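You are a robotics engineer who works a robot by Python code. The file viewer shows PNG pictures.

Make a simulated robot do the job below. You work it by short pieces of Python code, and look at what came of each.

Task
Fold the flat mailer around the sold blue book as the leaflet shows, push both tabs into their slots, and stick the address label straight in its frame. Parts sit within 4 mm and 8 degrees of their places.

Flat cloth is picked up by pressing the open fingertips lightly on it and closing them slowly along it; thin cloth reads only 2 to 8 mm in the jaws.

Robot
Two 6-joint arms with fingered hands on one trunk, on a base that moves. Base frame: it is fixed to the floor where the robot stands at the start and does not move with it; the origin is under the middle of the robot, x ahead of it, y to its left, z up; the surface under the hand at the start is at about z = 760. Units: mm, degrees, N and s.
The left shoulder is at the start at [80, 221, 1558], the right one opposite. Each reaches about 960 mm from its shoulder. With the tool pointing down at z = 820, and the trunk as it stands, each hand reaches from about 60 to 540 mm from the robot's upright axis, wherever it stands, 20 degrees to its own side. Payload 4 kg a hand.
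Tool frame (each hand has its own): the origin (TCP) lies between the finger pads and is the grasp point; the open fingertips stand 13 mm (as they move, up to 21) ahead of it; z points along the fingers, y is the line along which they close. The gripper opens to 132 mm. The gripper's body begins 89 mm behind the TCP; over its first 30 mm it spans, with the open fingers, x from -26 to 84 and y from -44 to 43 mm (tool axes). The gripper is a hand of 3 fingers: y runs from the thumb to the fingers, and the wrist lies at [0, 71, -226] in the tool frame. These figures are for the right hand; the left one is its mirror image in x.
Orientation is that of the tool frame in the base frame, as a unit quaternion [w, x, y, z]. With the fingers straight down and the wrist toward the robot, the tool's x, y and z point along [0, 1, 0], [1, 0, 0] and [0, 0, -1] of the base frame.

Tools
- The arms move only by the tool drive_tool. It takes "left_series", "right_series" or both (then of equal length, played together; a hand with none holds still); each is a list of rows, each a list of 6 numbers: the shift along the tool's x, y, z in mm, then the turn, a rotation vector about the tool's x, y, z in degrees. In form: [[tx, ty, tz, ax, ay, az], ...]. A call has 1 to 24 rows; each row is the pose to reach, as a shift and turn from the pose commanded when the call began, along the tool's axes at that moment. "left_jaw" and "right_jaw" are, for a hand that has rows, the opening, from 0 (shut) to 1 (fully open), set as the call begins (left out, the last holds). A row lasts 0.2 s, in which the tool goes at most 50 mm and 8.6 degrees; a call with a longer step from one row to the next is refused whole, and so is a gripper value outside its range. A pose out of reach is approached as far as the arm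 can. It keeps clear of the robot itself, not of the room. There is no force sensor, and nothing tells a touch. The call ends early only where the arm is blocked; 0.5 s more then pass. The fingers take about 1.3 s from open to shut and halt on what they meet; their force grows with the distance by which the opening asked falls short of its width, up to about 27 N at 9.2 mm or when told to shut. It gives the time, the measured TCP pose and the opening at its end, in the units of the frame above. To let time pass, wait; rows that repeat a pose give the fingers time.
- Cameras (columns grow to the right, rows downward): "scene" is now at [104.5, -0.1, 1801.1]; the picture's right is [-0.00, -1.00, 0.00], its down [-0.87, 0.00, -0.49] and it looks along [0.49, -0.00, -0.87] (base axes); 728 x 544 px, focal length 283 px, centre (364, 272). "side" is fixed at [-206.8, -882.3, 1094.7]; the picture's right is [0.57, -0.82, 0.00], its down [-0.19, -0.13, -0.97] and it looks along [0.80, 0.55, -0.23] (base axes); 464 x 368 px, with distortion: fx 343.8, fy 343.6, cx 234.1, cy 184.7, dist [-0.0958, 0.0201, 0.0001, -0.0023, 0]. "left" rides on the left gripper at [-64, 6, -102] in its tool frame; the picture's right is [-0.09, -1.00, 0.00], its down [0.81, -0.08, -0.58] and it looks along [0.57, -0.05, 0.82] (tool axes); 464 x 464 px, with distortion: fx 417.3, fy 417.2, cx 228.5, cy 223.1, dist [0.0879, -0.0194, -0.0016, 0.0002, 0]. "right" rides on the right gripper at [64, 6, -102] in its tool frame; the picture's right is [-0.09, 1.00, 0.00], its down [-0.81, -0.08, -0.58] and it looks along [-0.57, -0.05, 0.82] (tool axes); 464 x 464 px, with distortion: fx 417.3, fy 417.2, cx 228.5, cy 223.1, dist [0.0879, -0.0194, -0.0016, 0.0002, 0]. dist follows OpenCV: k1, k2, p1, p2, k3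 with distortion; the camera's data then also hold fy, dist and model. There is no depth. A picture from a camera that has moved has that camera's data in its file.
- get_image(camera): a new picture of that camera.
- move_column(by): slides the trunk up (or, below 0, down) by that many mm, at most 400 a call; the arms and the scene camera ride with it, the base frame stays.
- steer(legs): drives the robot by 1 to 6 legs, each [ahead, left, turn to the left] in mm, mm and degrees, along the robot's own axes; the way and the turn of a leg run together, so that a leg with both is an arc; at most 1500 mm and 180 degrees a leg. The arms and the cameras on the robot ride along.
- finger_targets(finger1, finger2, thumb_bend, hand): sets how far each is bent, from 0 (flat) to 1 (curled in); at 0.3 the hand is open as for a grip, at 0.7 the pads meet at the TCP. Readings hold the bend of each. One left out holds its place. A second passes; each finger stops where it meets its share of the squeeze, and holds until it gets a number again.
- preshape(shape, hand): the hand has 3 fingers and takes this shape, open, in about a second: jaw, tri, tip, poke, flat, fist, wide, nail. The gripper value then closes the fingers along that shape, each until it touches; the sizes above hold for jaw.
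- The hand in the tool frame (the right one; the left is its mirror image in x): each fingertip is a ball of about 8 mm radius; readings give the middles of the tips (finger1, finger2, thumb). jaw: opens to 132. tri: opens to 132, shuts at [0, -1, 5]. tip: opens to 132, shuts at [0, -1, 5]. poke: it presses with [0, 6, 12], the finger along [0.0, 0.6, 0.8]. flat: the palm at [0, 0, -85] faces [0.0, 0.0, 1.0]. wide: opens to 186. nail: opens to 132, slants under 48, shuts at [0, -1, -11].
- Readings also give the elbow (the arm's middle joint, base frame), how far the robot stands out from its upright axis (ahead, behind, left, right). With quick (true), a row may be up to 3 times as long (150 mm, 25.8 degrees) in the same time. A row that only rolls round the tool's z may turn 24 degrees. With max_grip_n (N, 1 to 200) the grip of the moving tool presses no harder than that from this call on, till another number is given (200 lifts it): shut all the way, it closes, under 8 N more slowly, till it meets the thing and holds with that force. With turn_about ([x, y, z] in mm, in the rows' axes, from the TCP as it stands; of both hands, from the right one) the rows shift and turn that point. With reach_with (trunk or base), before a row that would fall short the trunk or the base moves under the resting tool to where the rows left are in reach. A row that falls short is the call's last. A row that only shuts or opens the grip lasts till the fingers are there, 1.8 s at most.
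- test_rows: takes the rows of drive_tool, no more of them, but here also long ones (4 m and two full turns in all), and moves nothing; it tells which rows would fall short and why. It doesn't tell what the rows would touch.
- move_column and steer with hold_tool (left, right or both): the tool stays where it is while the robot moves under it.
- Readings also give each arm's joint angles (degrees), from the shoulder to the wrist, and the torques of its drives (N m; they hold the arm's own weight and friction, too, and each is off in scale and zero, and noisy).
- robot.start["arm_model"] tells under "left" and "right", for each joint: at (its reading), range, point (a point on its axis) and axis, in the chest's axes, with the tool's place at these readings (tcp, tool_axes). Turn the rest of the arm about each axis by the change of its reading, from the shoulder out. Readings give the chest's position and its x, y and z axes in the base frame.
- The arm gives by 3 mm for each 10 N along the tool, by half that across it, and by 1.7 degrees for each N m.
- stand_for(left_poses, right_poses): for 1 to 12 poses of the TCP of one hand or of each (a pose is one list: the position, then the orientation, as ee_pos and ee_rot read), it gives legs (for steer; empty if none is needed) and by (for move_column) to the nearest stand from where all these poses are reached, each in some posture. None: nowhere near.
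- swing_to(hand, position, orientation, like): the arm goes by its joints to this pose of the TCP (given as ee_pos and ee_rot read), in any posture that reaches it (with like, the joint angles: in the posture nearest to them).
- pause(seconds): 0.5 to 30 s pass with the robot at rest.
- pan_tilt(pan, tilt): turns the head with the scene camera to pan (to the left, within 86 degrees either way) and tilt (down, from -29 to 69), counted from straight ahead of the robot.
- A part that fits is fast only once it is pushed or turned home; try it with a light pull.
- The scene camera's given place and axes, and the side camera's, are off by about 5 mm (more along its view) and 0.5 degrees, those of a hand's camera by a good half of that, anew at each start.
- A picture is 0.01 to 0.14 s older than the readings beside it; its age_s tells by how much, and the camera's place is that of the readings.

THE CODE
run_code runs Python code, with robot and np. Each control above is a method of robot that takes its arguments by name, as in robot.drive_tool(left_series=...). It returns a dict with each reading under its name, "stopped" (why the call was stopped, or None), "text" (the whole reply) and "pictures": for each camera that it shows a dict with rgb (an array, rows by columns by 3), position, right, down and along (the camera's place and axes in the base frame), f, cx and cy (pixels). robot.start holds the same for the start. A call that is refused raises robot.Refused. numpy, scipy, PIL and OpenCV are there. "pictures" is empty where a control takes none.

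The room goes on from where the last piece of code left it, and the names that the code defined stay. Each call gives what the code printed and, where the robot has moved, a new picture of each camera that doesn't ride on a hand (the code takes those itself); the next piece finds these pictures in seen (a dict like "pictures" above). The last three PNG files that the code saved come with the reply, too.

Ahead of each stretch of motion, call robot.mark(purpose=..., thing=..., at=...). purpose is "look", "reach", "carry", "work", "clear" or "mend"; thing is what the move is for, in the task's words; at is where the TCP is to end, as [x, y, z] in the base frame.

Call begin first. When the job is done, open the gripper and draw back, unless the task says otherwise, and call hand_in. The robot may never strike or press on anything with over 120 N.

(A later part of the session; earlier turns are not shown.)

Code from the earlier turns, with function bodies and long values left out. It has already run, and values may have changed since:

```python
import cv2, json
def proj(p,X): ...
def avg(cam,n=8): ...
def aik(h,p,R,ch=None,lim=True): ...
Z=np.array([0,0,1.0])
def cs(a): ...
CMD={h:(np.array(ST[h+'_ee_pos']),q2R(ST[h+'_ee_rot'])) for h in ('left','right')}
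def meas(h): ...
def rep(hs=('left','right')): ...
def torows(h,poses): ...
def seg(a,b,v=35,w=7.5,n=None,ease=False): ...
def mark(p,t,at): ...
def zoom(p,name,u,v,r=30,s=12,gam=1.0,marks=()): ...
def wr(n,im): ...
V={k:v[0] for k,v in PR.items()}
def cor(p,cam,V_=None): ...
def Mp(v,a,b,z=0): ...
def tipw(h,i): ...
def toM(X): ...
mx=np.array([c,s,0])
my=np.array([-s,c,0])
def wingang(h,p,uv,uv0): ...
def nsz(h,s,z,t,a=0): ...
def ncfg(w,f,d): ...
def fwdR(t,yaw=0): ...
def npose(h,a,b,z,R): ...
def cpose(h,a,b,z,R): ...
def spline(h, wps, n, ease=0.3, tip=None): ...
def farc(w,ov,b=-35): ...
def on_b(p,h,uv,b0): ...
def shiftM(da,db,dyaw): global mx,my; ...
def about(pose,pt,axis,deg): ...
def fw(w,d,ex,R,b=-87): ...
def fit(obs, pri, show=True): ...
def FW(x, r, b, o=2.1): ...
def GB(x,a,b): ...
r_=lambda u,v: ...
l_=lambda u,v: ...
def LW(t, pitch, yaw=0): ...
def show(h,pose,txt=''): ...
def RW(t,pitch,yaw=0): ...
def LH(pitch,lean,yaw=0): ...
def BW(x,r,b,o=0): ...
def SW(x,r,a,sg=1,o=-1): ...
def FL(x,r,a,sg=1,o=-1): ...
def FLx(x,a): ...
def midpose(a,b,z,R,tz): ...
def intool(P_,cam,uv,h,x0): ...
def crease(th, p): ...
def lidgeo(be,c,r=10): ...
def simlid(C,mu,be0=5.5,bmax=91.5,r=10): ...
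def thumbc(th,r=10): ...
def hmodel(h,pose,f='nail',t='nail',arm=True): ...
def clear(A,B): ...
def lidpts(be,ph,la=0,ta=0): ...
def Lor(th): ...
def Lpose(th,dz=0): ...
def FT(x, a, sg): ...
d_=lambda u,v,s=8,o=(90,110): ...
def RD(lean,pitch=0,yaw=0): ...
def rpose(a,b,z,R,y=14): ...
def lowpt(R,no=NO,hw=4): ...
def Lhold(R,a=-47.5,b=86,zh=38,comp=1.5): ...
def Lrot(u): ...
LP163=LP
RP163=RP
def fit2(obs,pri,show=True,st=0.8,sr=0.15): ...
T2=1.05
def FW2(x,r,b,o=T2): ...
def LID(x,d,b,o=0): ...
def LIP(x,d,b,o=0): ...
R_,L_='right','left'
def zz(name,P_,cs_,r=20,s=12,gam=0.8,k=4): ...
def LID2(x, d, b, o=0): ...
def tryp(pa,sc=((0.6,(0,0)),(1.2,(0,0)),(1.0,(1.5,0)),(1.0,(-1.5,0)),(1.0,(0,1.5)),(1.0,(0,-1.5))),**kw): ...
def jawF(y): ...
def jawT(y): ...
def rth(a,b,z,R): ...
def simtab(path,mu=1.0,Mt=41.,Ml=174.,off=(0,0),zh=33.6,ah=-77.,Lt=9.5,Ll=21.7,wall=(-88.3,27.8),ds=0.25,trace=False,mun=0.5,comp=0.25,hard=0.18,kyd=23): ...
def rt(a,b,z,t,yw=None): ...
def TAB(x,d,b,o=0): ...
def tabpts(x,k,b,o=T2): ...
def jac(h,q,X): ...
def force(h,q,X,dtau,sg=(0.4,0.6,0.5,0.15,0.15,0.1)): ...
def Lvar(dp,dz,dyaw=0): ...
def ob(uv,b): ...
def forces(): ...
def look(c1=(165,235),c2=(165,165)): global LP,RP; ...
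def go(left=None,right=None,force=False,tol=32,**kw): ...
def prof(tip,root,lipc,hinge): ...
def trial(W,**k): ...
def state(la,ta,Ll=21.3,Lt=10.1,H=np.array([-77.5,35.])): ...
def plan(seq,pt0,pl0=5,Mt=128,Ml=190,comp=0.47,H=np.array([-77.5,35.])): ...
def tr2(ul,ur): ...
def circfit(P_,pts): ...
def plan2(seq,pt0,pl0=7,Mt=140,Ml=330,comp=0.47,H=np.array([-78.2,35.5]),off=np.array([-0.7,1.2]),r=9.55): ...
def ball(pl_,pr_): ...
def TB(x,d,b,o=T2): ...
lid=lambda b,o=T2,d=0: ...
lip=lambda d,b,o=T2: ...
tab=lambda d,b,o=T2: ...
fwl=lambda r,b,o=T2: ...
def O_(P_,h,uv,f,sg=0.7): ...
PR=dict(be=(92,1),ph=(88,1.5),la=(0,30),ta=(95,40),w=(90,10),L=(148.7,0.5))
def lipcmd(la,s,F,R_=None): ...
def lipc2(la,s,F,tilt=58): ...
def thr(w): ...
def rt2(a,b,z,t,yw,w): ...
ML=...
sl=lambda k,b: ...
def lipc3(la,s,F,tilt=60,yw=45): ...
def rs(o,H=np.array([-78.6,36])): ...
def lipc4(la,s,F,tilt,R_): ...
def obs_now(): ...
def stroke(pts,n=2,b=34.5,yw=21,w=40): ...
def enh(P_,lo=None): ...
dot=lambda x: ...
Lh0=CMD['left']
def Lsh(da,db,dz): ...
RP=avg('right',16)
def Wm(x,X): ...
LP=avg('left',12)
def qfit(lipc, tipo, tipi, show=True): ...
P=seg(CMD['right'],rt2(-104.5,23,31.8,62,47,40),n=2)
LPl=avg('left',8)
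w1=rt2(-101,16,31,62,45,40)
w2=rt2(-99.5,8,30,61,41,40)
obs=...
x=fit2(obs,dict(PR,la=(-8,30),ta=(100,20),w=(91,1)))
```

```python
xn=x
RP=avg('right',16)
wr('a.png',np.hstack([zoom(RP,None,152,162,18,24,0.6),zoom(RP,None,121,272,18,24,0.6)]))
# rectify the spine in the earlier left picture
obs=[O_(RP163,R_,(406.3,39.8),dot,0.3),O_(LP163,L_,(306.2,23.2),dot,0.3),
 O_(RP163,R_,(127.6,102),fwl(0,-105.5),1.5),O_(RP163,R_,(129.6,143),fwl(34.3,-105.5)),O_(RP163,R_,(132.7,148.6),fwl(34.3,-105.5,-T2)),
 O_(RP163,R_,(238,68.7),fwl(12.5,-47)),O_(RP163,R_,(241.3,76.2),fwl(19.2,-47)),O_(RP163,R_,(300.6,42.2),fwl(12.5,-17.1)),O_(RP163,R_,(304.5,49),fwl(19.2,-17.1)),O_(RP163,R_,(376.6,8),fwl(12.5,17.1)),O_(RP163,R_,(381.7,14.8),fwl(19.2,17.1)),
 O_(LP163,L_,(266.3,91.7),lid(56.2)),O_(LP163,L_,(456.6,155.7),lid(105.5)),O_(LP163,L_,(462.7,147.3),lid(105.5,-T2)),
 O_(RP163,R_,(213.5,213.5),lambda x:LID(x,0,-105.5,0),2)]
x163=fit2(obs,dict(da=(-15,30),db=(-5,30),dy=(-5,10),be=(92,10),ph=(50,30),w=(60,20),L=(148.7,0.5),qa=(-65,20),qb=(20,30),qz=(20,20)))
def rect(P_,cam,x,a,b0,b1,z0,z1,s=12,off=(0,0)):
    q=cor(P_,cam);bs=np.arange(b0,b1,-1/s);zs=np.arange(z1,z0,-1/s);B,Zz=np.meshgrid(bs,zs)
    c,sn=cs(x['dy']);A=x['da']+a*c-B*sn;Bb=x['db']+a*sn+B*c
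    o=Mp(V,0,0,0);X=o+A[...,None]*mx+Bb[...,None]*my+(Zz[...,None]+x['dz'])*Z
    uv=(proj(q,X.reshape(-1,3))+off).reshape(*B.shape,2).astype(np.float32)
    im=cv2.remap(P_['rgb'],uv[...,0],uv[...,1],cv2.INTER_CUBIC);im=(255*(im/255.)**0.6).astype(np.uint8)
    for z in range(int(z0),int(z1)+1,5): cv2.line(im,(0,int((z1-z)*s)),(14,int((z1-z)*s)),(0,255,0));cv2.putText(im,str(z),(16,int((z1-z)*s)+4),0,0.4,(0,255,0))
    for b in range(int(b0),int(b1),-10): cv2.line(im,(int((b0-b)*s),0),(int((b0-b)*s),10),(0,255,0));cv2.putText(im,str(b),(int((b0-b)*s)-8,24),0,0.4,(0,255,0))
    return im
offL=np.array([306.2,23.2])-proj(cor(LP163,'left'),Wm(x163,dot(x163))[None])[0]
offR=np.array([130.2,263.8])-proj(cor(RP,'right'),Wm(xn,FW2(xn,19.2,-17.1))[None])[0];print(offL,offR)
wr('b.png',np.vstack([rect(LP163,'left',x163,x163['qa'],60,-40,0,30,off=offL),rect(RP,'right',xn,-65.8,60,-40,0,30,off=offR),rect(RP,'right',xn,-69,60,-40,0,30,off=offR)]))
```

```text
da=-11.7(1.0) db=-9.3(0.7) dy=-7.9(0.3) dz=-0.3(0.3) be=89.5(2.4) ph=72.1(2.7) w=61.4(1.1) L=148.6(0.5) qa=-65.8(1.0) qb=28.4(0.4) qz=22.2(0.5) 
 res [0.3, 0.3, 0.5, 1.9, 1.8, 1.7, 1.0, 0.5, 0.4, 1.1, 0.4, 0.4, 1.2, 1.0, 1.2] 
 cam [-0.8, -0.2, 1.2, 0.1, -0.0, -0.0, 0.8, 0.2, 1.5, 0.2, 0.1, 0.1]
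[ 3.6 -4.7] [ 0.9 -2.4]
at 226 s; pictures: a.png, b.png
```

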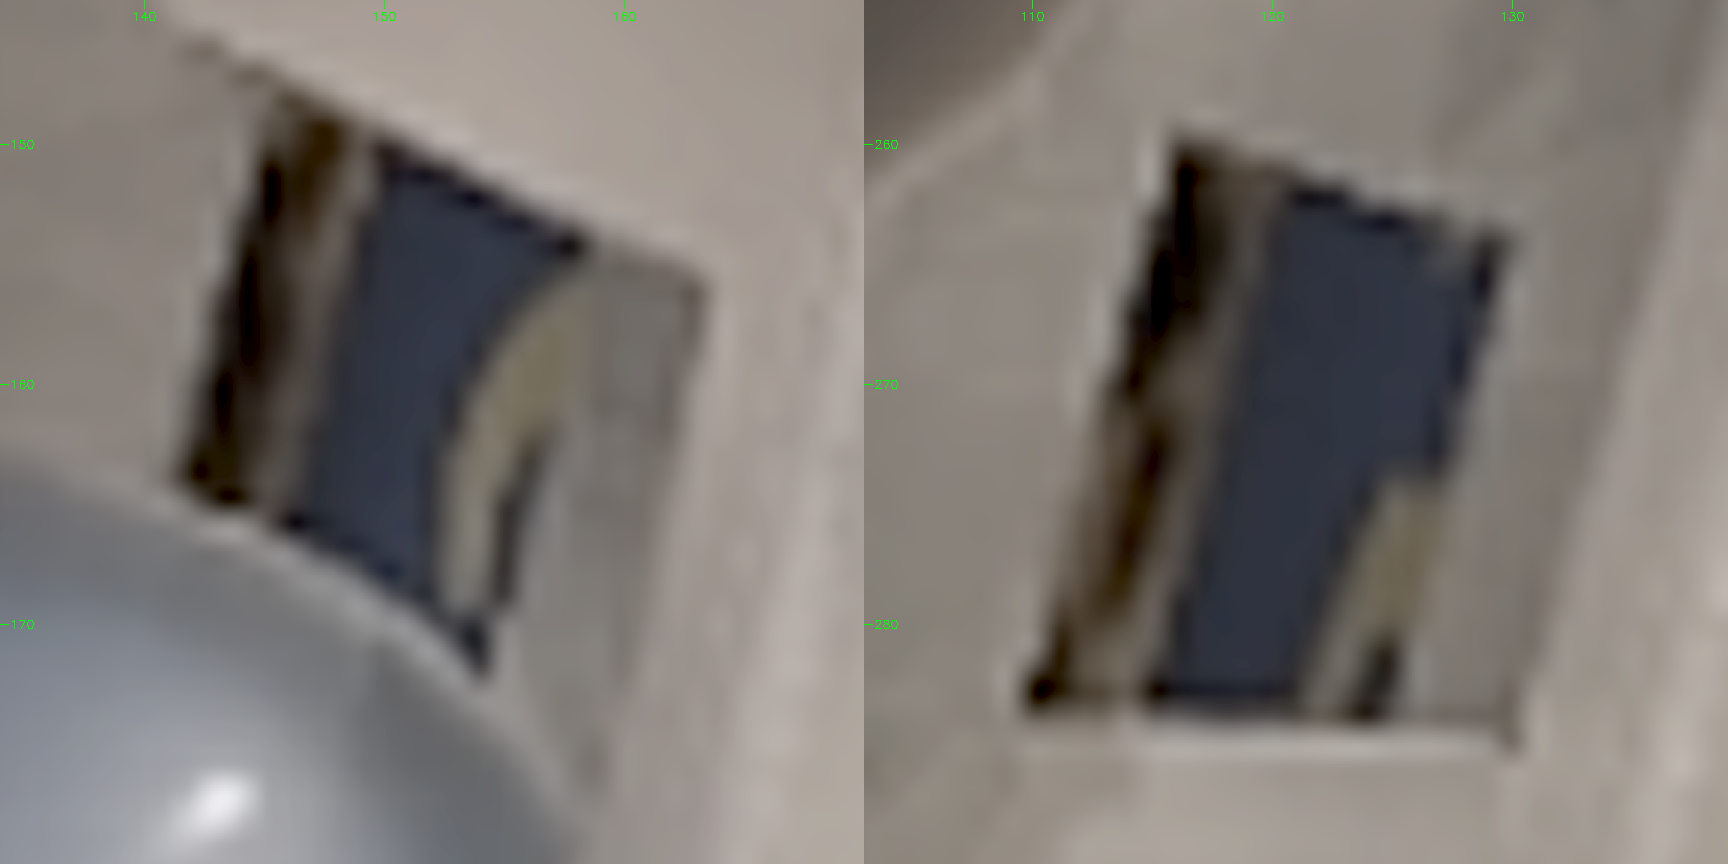

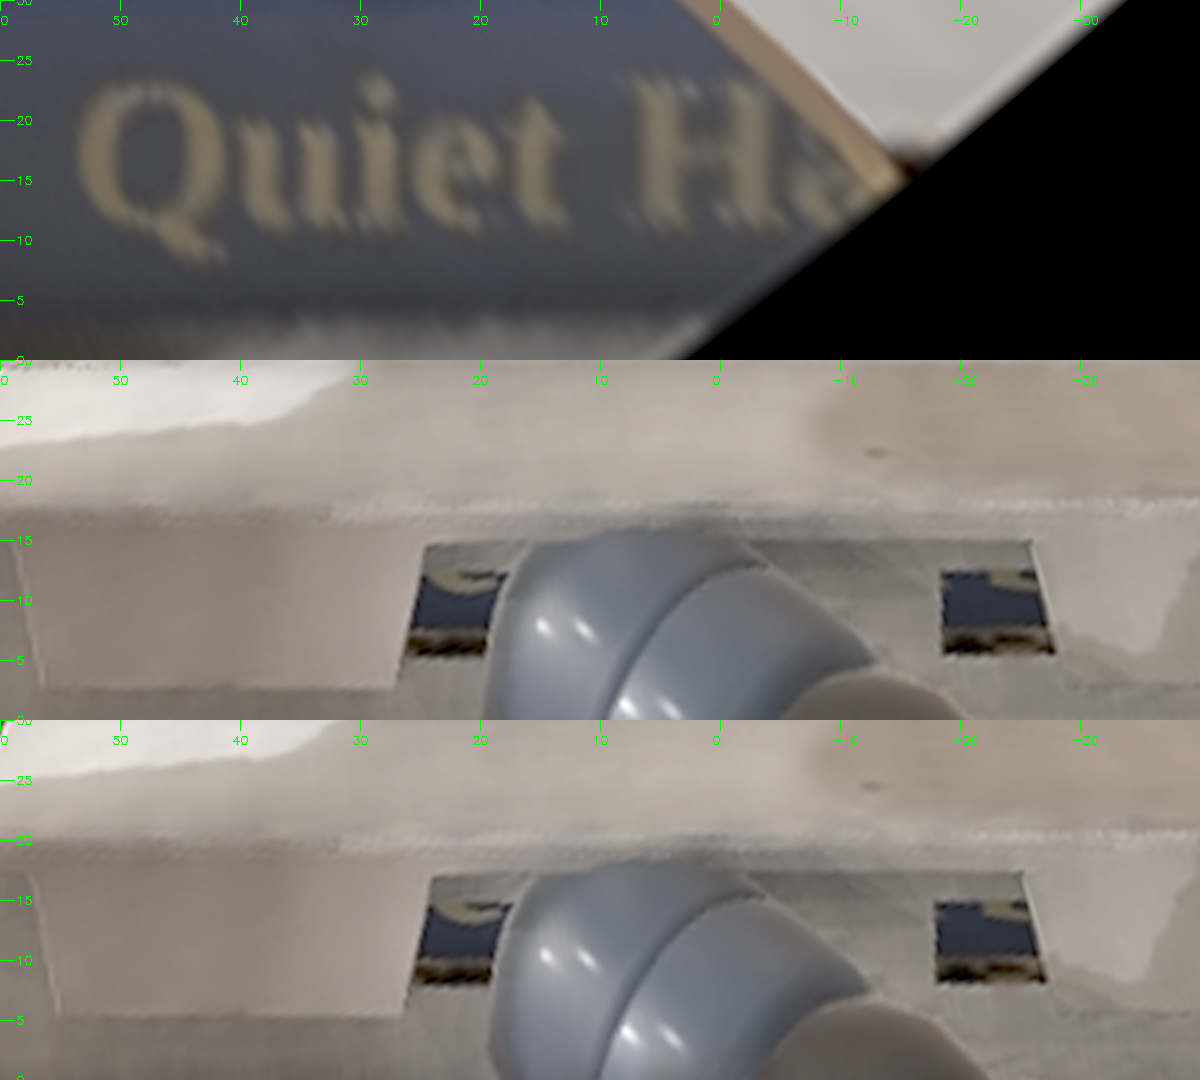

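```python
shiftM(-0.6,0.2,-0.4)
wps=[rt2(-91,10,29.3,62,45,40),rt2(-89.5,17,29.5,62,49,40),rt2(-92,23,30,62,51,40),rt2(-97.5,24.5,30.5,62,51,40),rt2(-103.3,25,30.8,62,51,40),rt2(-103.3,25,30.8,62,51,40),rt2(-100,16,30.5,62,48,40),rt2(-99.5,8,30,61,43,40)]
print([clear(hmodel('right',p,jawF(28),jawT(28)),ML)[0] for p in wps])
mark('mend','tabs of the mailer',wps[-1][0])
go(right=wps)
look((185,240),(165,165));rep(('right',));forces();print(toM(tipw('right',2)))
```

```text
[50, 44, 38, 36, 35, 35, 44, 52]
right t 228.2 p [500.5 -13.7 819.4] err [ 1.1 -0.1 -0.4] ang 0.5 w 40.0 q [-15.2 -19.2 113.3  14.8 -78.7 -44.1] 
   tau [0.4 3.  8.4 0.4 0.5 0.1] bend [0.58, 0.58, 0.58] tips [[12.2, 27.9, 5.4], [-11.4, 28.1, 5.5], [-0.1, -28.0, 3.8]]
force on the hand (a,b,z) [ 1.3  0.1 -2.6] resid [ 0.2 -2.9  0.1  0.2  0.4  0.1]
force on the hand (a,b,z) [ 4.2 -0.7 34.6] resid [-0.2  0.6 -0.1 -0.1 -0.1 -0. ]
[-98.2   7.4  30. ]
at 228 s; pictures: scene, side, a.png, b.png
```

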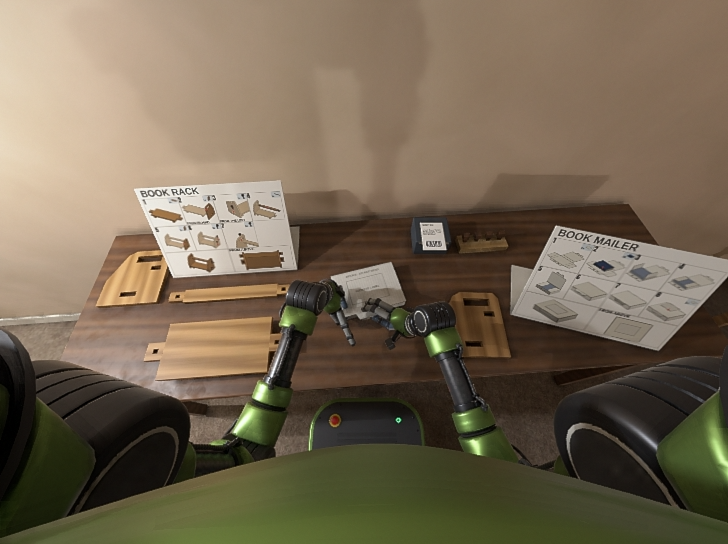

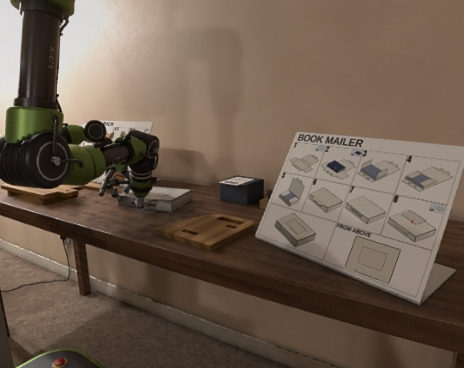

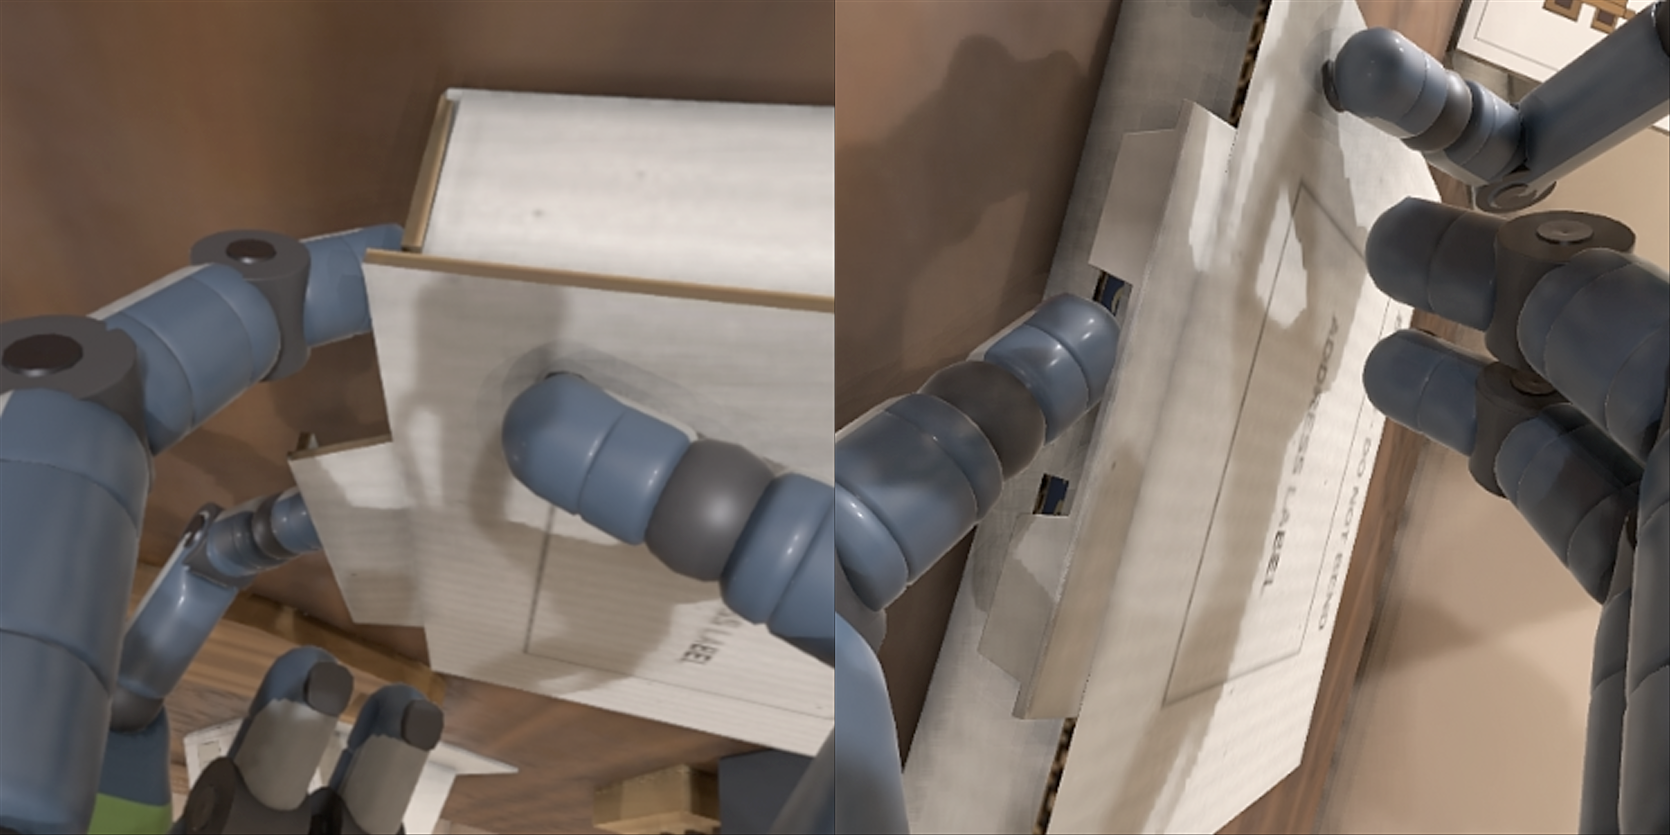

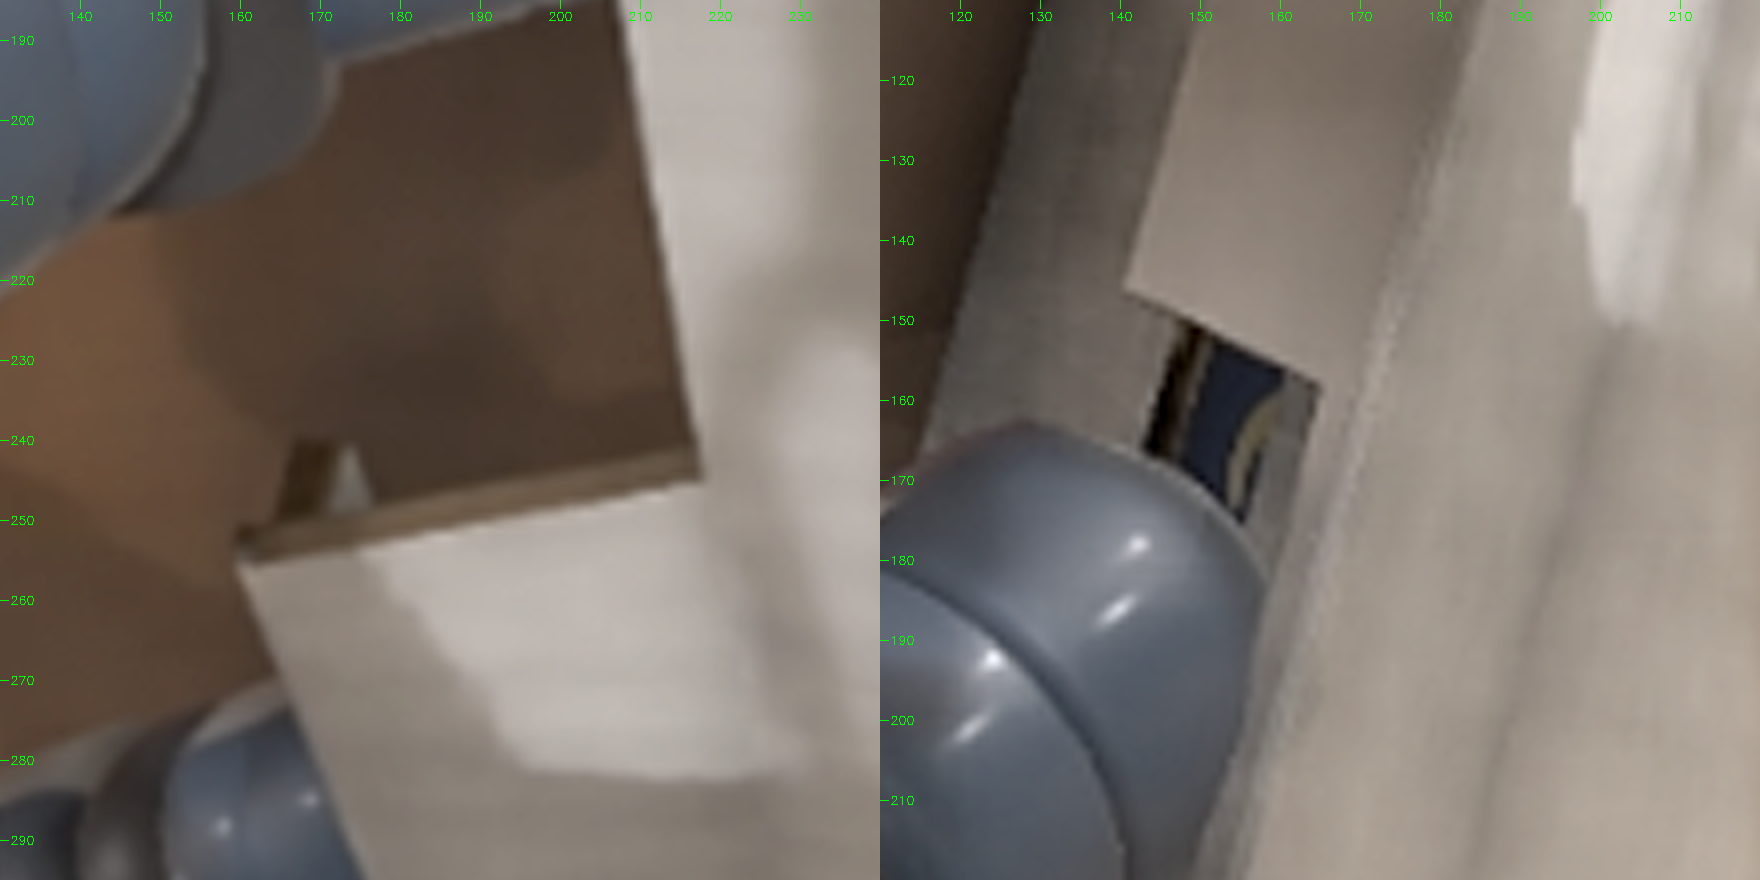

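```python
x=qfit([(201.6,146.2),(218.2,245),(235.8,348.4),(161.5,255.8),(197.3,345.7)],(167.2,239.6),(173.3,240))
ML=hmodel('left',meas('left'),arm=False) if False else ML
wps=[rt2(-106,9,29.5,59,40,40),rt2(-113,17,33,53,34,40),rt2(-113,28,42,45,27,40),rt2(-108,38,49,38,22,40),rt2(-101.8,43,47,35.5,20,40)]
P=spline('right',wps,9,0.3,thr(40))
pts=[(-100.8,42.2,35.5,20),(-99.4,34.8,35.5,20),(-95.9,28.5,38,21),(-92.5,25.3,46,22),(-88.9,23.3,55,23),(-85.5,23.5,61,24),(-81.5,23.8,65,24)]
cur=P[-1];S=[]
for i,(a,z,t,yw) in enumerate(pts):
    nx=rt2(a,43.5+0.2*i,z,t,yw,40);S+=seg(cur,nx,n=1 if i==0 else 2);cur=nx
print([clear(hmodel('right',p,jawF(28),jawT(28)),ML) for p in (P+S)[5::2]])
print(robot.test_rows(right_series=torows('right',P+S))['text'][:200])
print([np.round(aik('right',p[0],p[1],None,False)[0],0) for p in (P+S)[7:14:2]])
```

```text
da=-0.9(1.1) db=-1.2(1.0) dy=-0.1(0.2) dz=-0.0(0.3) be=91.9(0.3) ph=88.4(0.3) la=-11.3(0.9) ta=91.6(1.7) w=91.0(1.0) L=148.7(0.5) 
 res [1.2, 2.3, 1.1, 1.7, 0.6, 0.6, 0.5] 
 cam [0.0, 0.0, 0.3, 0.1, 0.0, -0.0]
[(29, 'f+12.1', 'f+12.0'), (23, 'f+12.1', 'f+12.0'), (17, 'f+12.0', 'palm'), (15, 'f+12.2', 't.2'), (10, 'f+12.2', 't.2'), (14, 'f+12.2', 't.2'), (19, 'f+12.2', 't.2'), (23, 'f+12.2', 't.2'), (20, 'cam', 'f+12.2')]
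every row is in reach
right fingertips at the last pose, as now bent (base frame): [[514.0, 43.0, 837.0], [529.0, 24.0, 837.0], [502.0, 18.0, 786.0]]
[array([ -36.,   -8.,  115., -180.,  109.,  179.]), array([ -36.,   -6.,  112., -180.,  111., -179.]), array([ -36.,   -6.,  111., -180.,  110., -179.]), array([ -36.,   -7.,  110., -180.,  106.,  180.])]
at 228 s; pictures: scene, side
```

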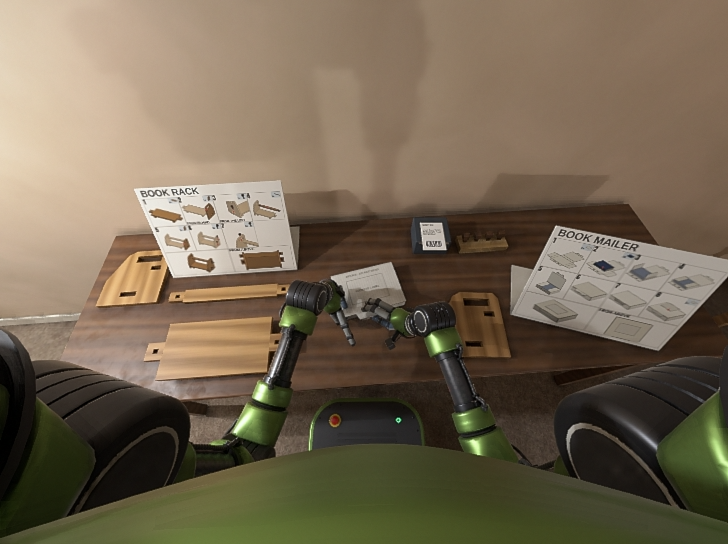

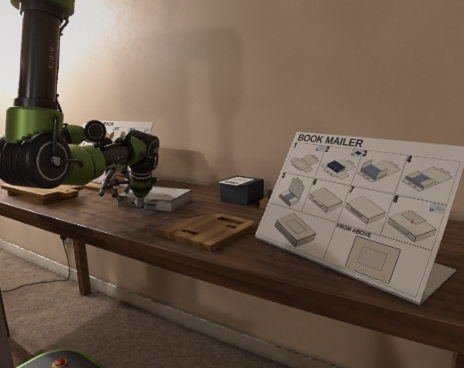

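```python
mark('work','tabs into their slots',S[-1][0])
go(right=P+S)
look((195,205),(165,165));rep(('right',));forces();print(toM(tipw('right',2)))
```

```text
right t 233.3 p [502.9  21.7 810.2] err [-5.2 -1.5 -4. ] ang 0.8 w 40.4 q [-33.1 -20.9 111.8   2.9 -67.   -6.5] 
   tau [ 0.5  8.3 10.1 -0.1  2.4  0.2] bend [0.58, 0.58, 0.58] tips [[12.2, 27.9, 5.4], [-11.4, 28.1, 5.5], [-1.1, -30.1, 4.0]]
force on the hand (a,b,z) [-6.3 -1.5 -3.3] resid [-0.2 -2.6 -0.5  0.   0.6  0. ]
force on the hand (a,b,z) [ 5.8  0.7 33.7] resid [-0.4  0.7 -0.1 -0.1 -0.1  0.1]
[-87.5  43.2  18.3]
at 233 s; pictures: scene, side, a.png, b.png
```

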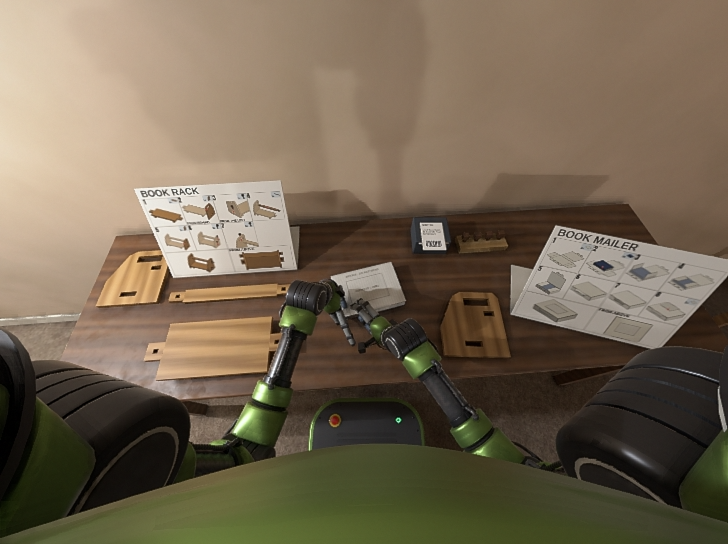

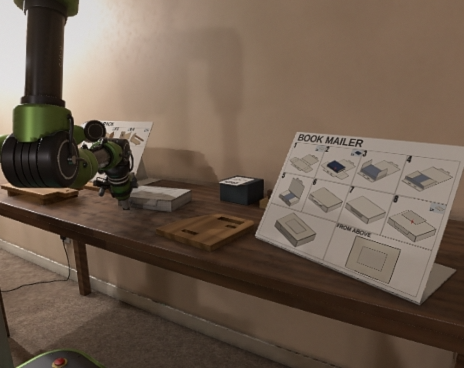

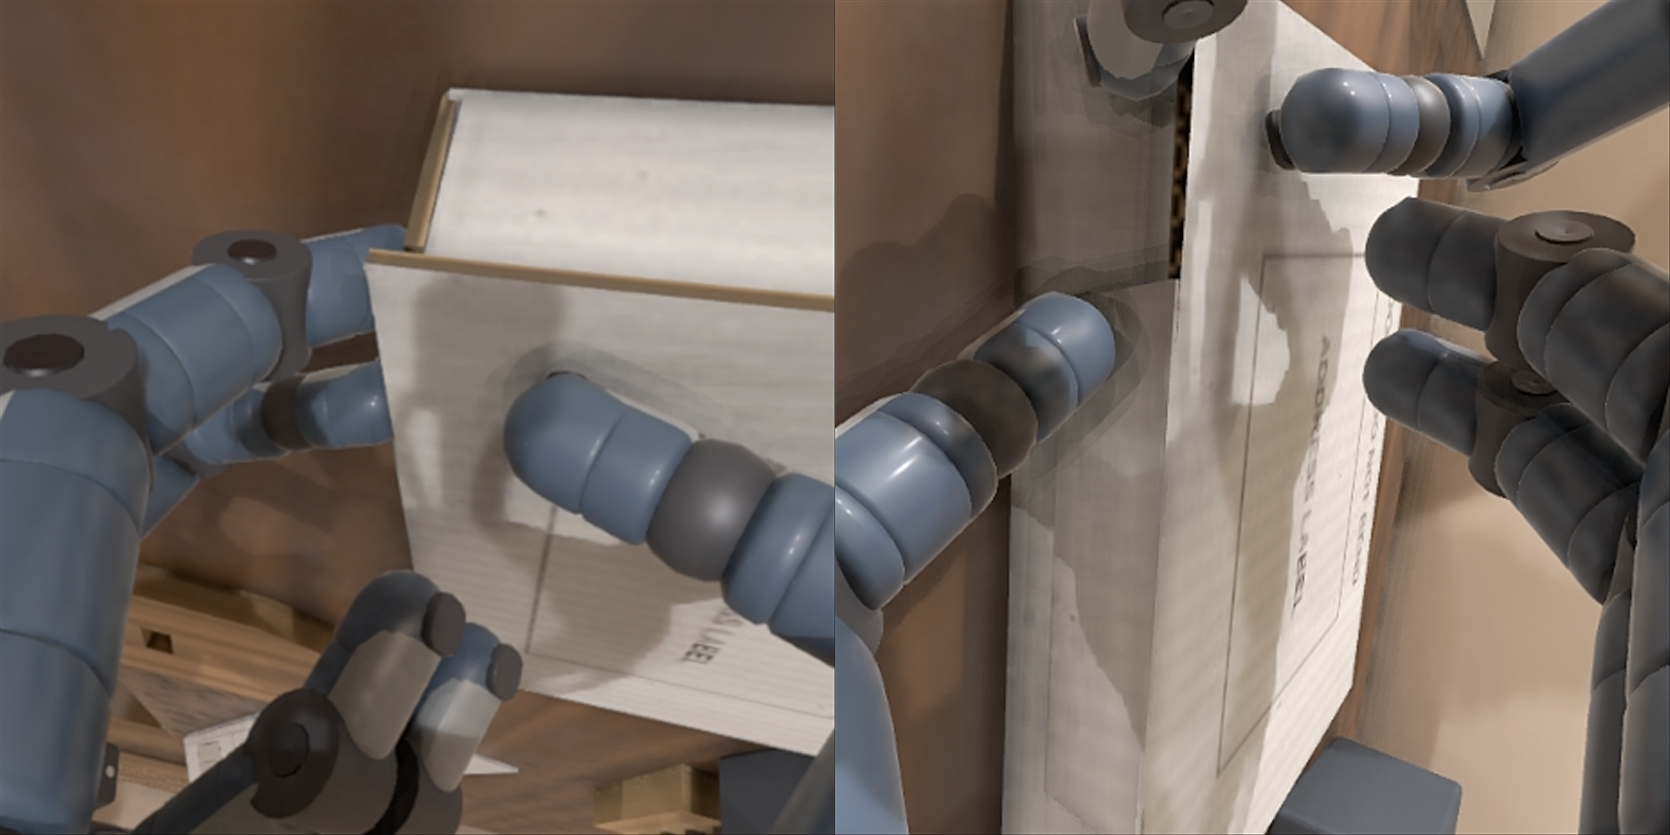

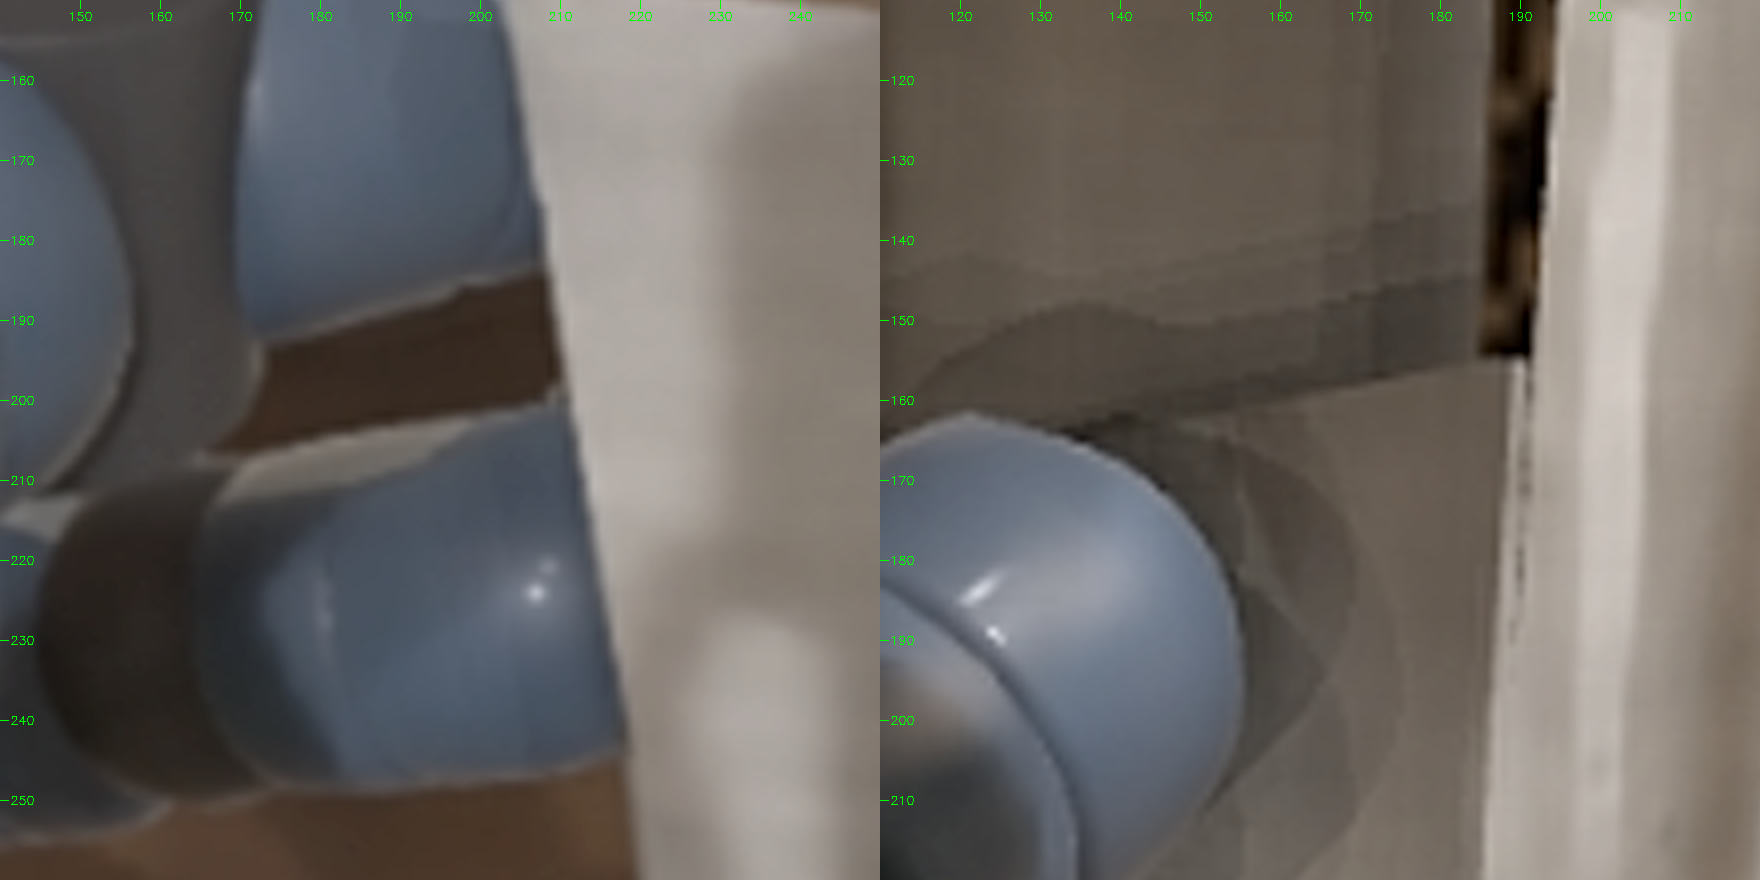

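```python
RP7,LP7=avg('right',12),LP
print(toM(CMD['left'][0]),toM(Lh0[0]))
r3=rt2(-70,52,22,66,24,40)
l2=Lsh(-3.5,-2,-7)
PL=seg(CMD['left'],Lsh(0,0,-4),n=1)+seg(Lsh(0,0,-4),l2,n=3)
PRt=seg(CMD['right'],r3,n=4)
mark('work','tabs into their slots',r3[0])
go(left=PL,right=PRt,tol=40)
look((195,205),(165,165));rep();forces();print(toM(tipw('right',2)),[toM(tipw('left',i)) for i in (0,2)])
```

```text
[-80.   82.9  15. ] [-80.   82.9  15. ]
left t 234.7 p [500.4  54.6 794.5] err [10.2  2.2 23.5] ang 3.2 w 23.5 q [ -16.   -12.1  111.2    4.9  -63.2 -148.6] 
   tau [ -4.3 -14.4 -12.4   1.   -4.4  -0.1] bend [0.72, 0.05, 0.48] tips [[-12.0, 5.1, 2.9], [12.9, 99.1, -9.4], [0.3, -22.7, -20.8]]
right t 234.7 p [507.2  26.  809.3] err [-9.7 -6.9 -3.3] ang 1.7 w 41.8 q [-33.5 -19.9 110.6   2.7 -66.7  -6.3] 
   tau [-1.  16.4 12.4  0.8  4.4  0. ] bend [0.58, 0.58, 0.57] tips [[12.2, 27.9, 5.4], [-11.4, 28.1, 5.5], [-0.5, -28.2, 3.0]]
force on the hand (a,b,z) [-17.7 -10.   -2. ] resid [ 0.  -1.8 -0.4  0.1  0.4  0. ]
force on the hand (a,b,z) [11.5 10.1 45. ] resid [-0.7  0.9 -0.1 -0.2 -0.2  0.1]
[-82.5  46.6  19.5] [array([-77.7,  91.1,  25.2]), array([-46.6,  84. ,  46.7])]
at 235 s; pictures: scene, side, a.png, b.png
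```

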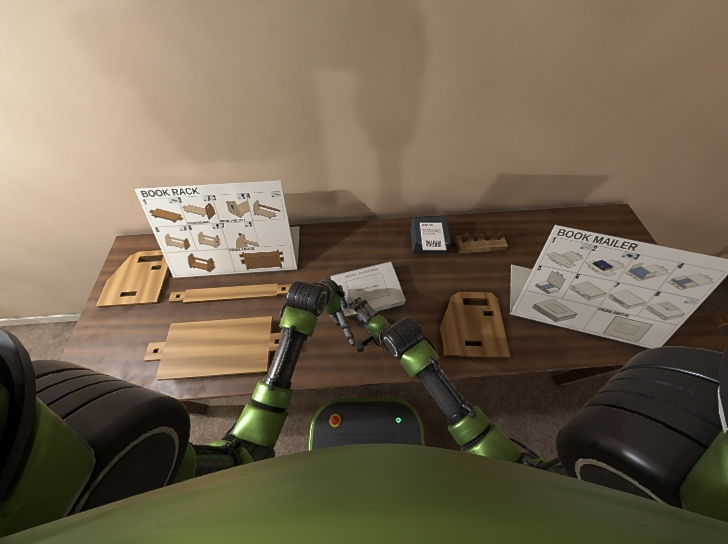

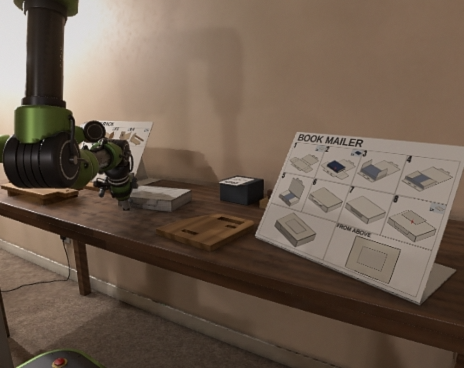

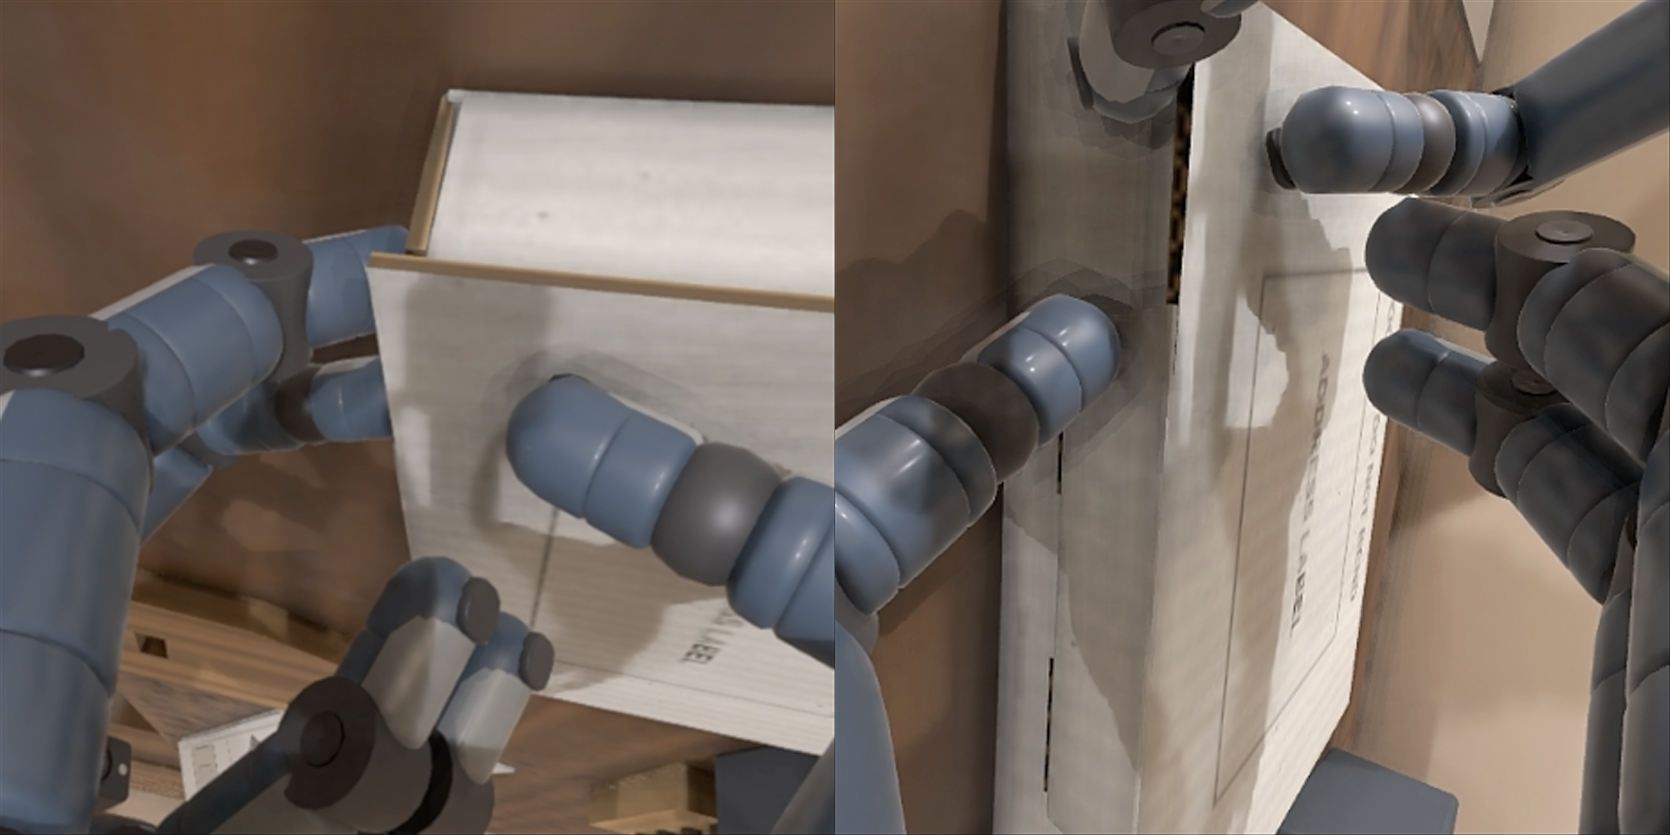

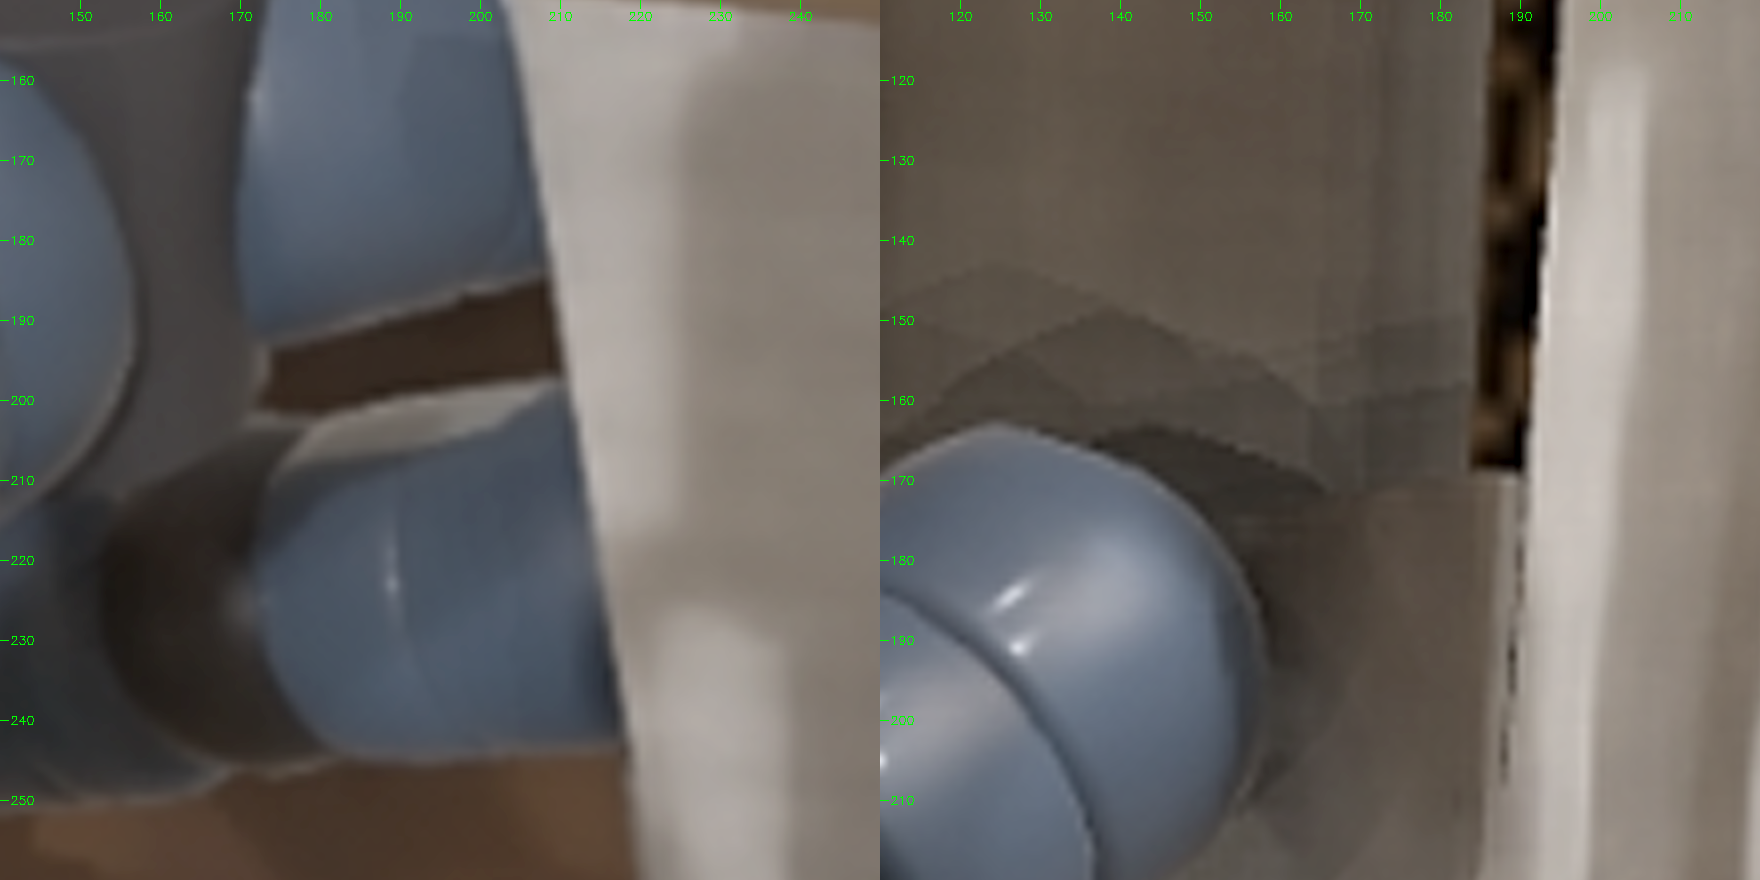

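```python
RPh,LPh=RP,LP
r4=rt2(-85,46,21,66,24,40);r5=rt2(-106,40,25,66,24,40)
PRt=seg(CMD['right'],r4,n=2)+seg(r4,r5,n=2)
PL=seg(CMD['left'],Lsh(0,0,-3),n=2)+seg(Lsh(0,0,-3),Lsh(1,0,4),n=2)
mark('clear','tabs in their slots',r5[0])
go(left=PL,right=PRt,tol=40)
look((195,205),(165,165));rep();forces();print(toM(tipw('right',2)),[toM(tipw('left',i)) for i in (0,2)])
```

```text
left t 236.2 p [499.2  55.8 796.5] err [ 5.2  0.3 14.5] ang 2.1 w 23.1 q [ -15.7  -11.8  111.5    5.6  -64.7 -149. ] 
   tau [ 0.8 -5.7 -4.8 -0.6 -2.3 -0.3] bend [0.72, 0.05, 0.48] tips [[-12.0, 5.1, 2.9], [12.9, 99.1, -9.4], [-0.2, -22.3, -19.0]]
right t 236.2 p [485.7  12.3 815.3] err [ 0.4  0.4 -0.3] ang 0.2 w 38.8 q [-33.4 -24.9 114.4   3.  -63.6  -6.7] 
   tau [-0.1  0.9  7.9  0.1  0.6  0.1] bend [0.58, 0.58, 0.59] tips [[12.2, 27.9, 5.4], [-11.4, 28.1, 5.5], [0.1, -27.8, 4.2]]
force on the hand (a,b,z) [ 6.4  1.9 -5.9] resid [-0.2 -3.2 -1.1  0.1  0.8  0.1]
force on the hand (a,b,z) [ 3.5  0.9 27.7] resid [-0.4  1.6 -0.4 -0.1 -0.2 -0. ]
[-105.2   40.4   25.1] [array([-78.6,  92.6,  27.3]), array([-47.9,  85.2,  46.5])]
at 236 s; pictures: scene, side, a.png, b.png
```

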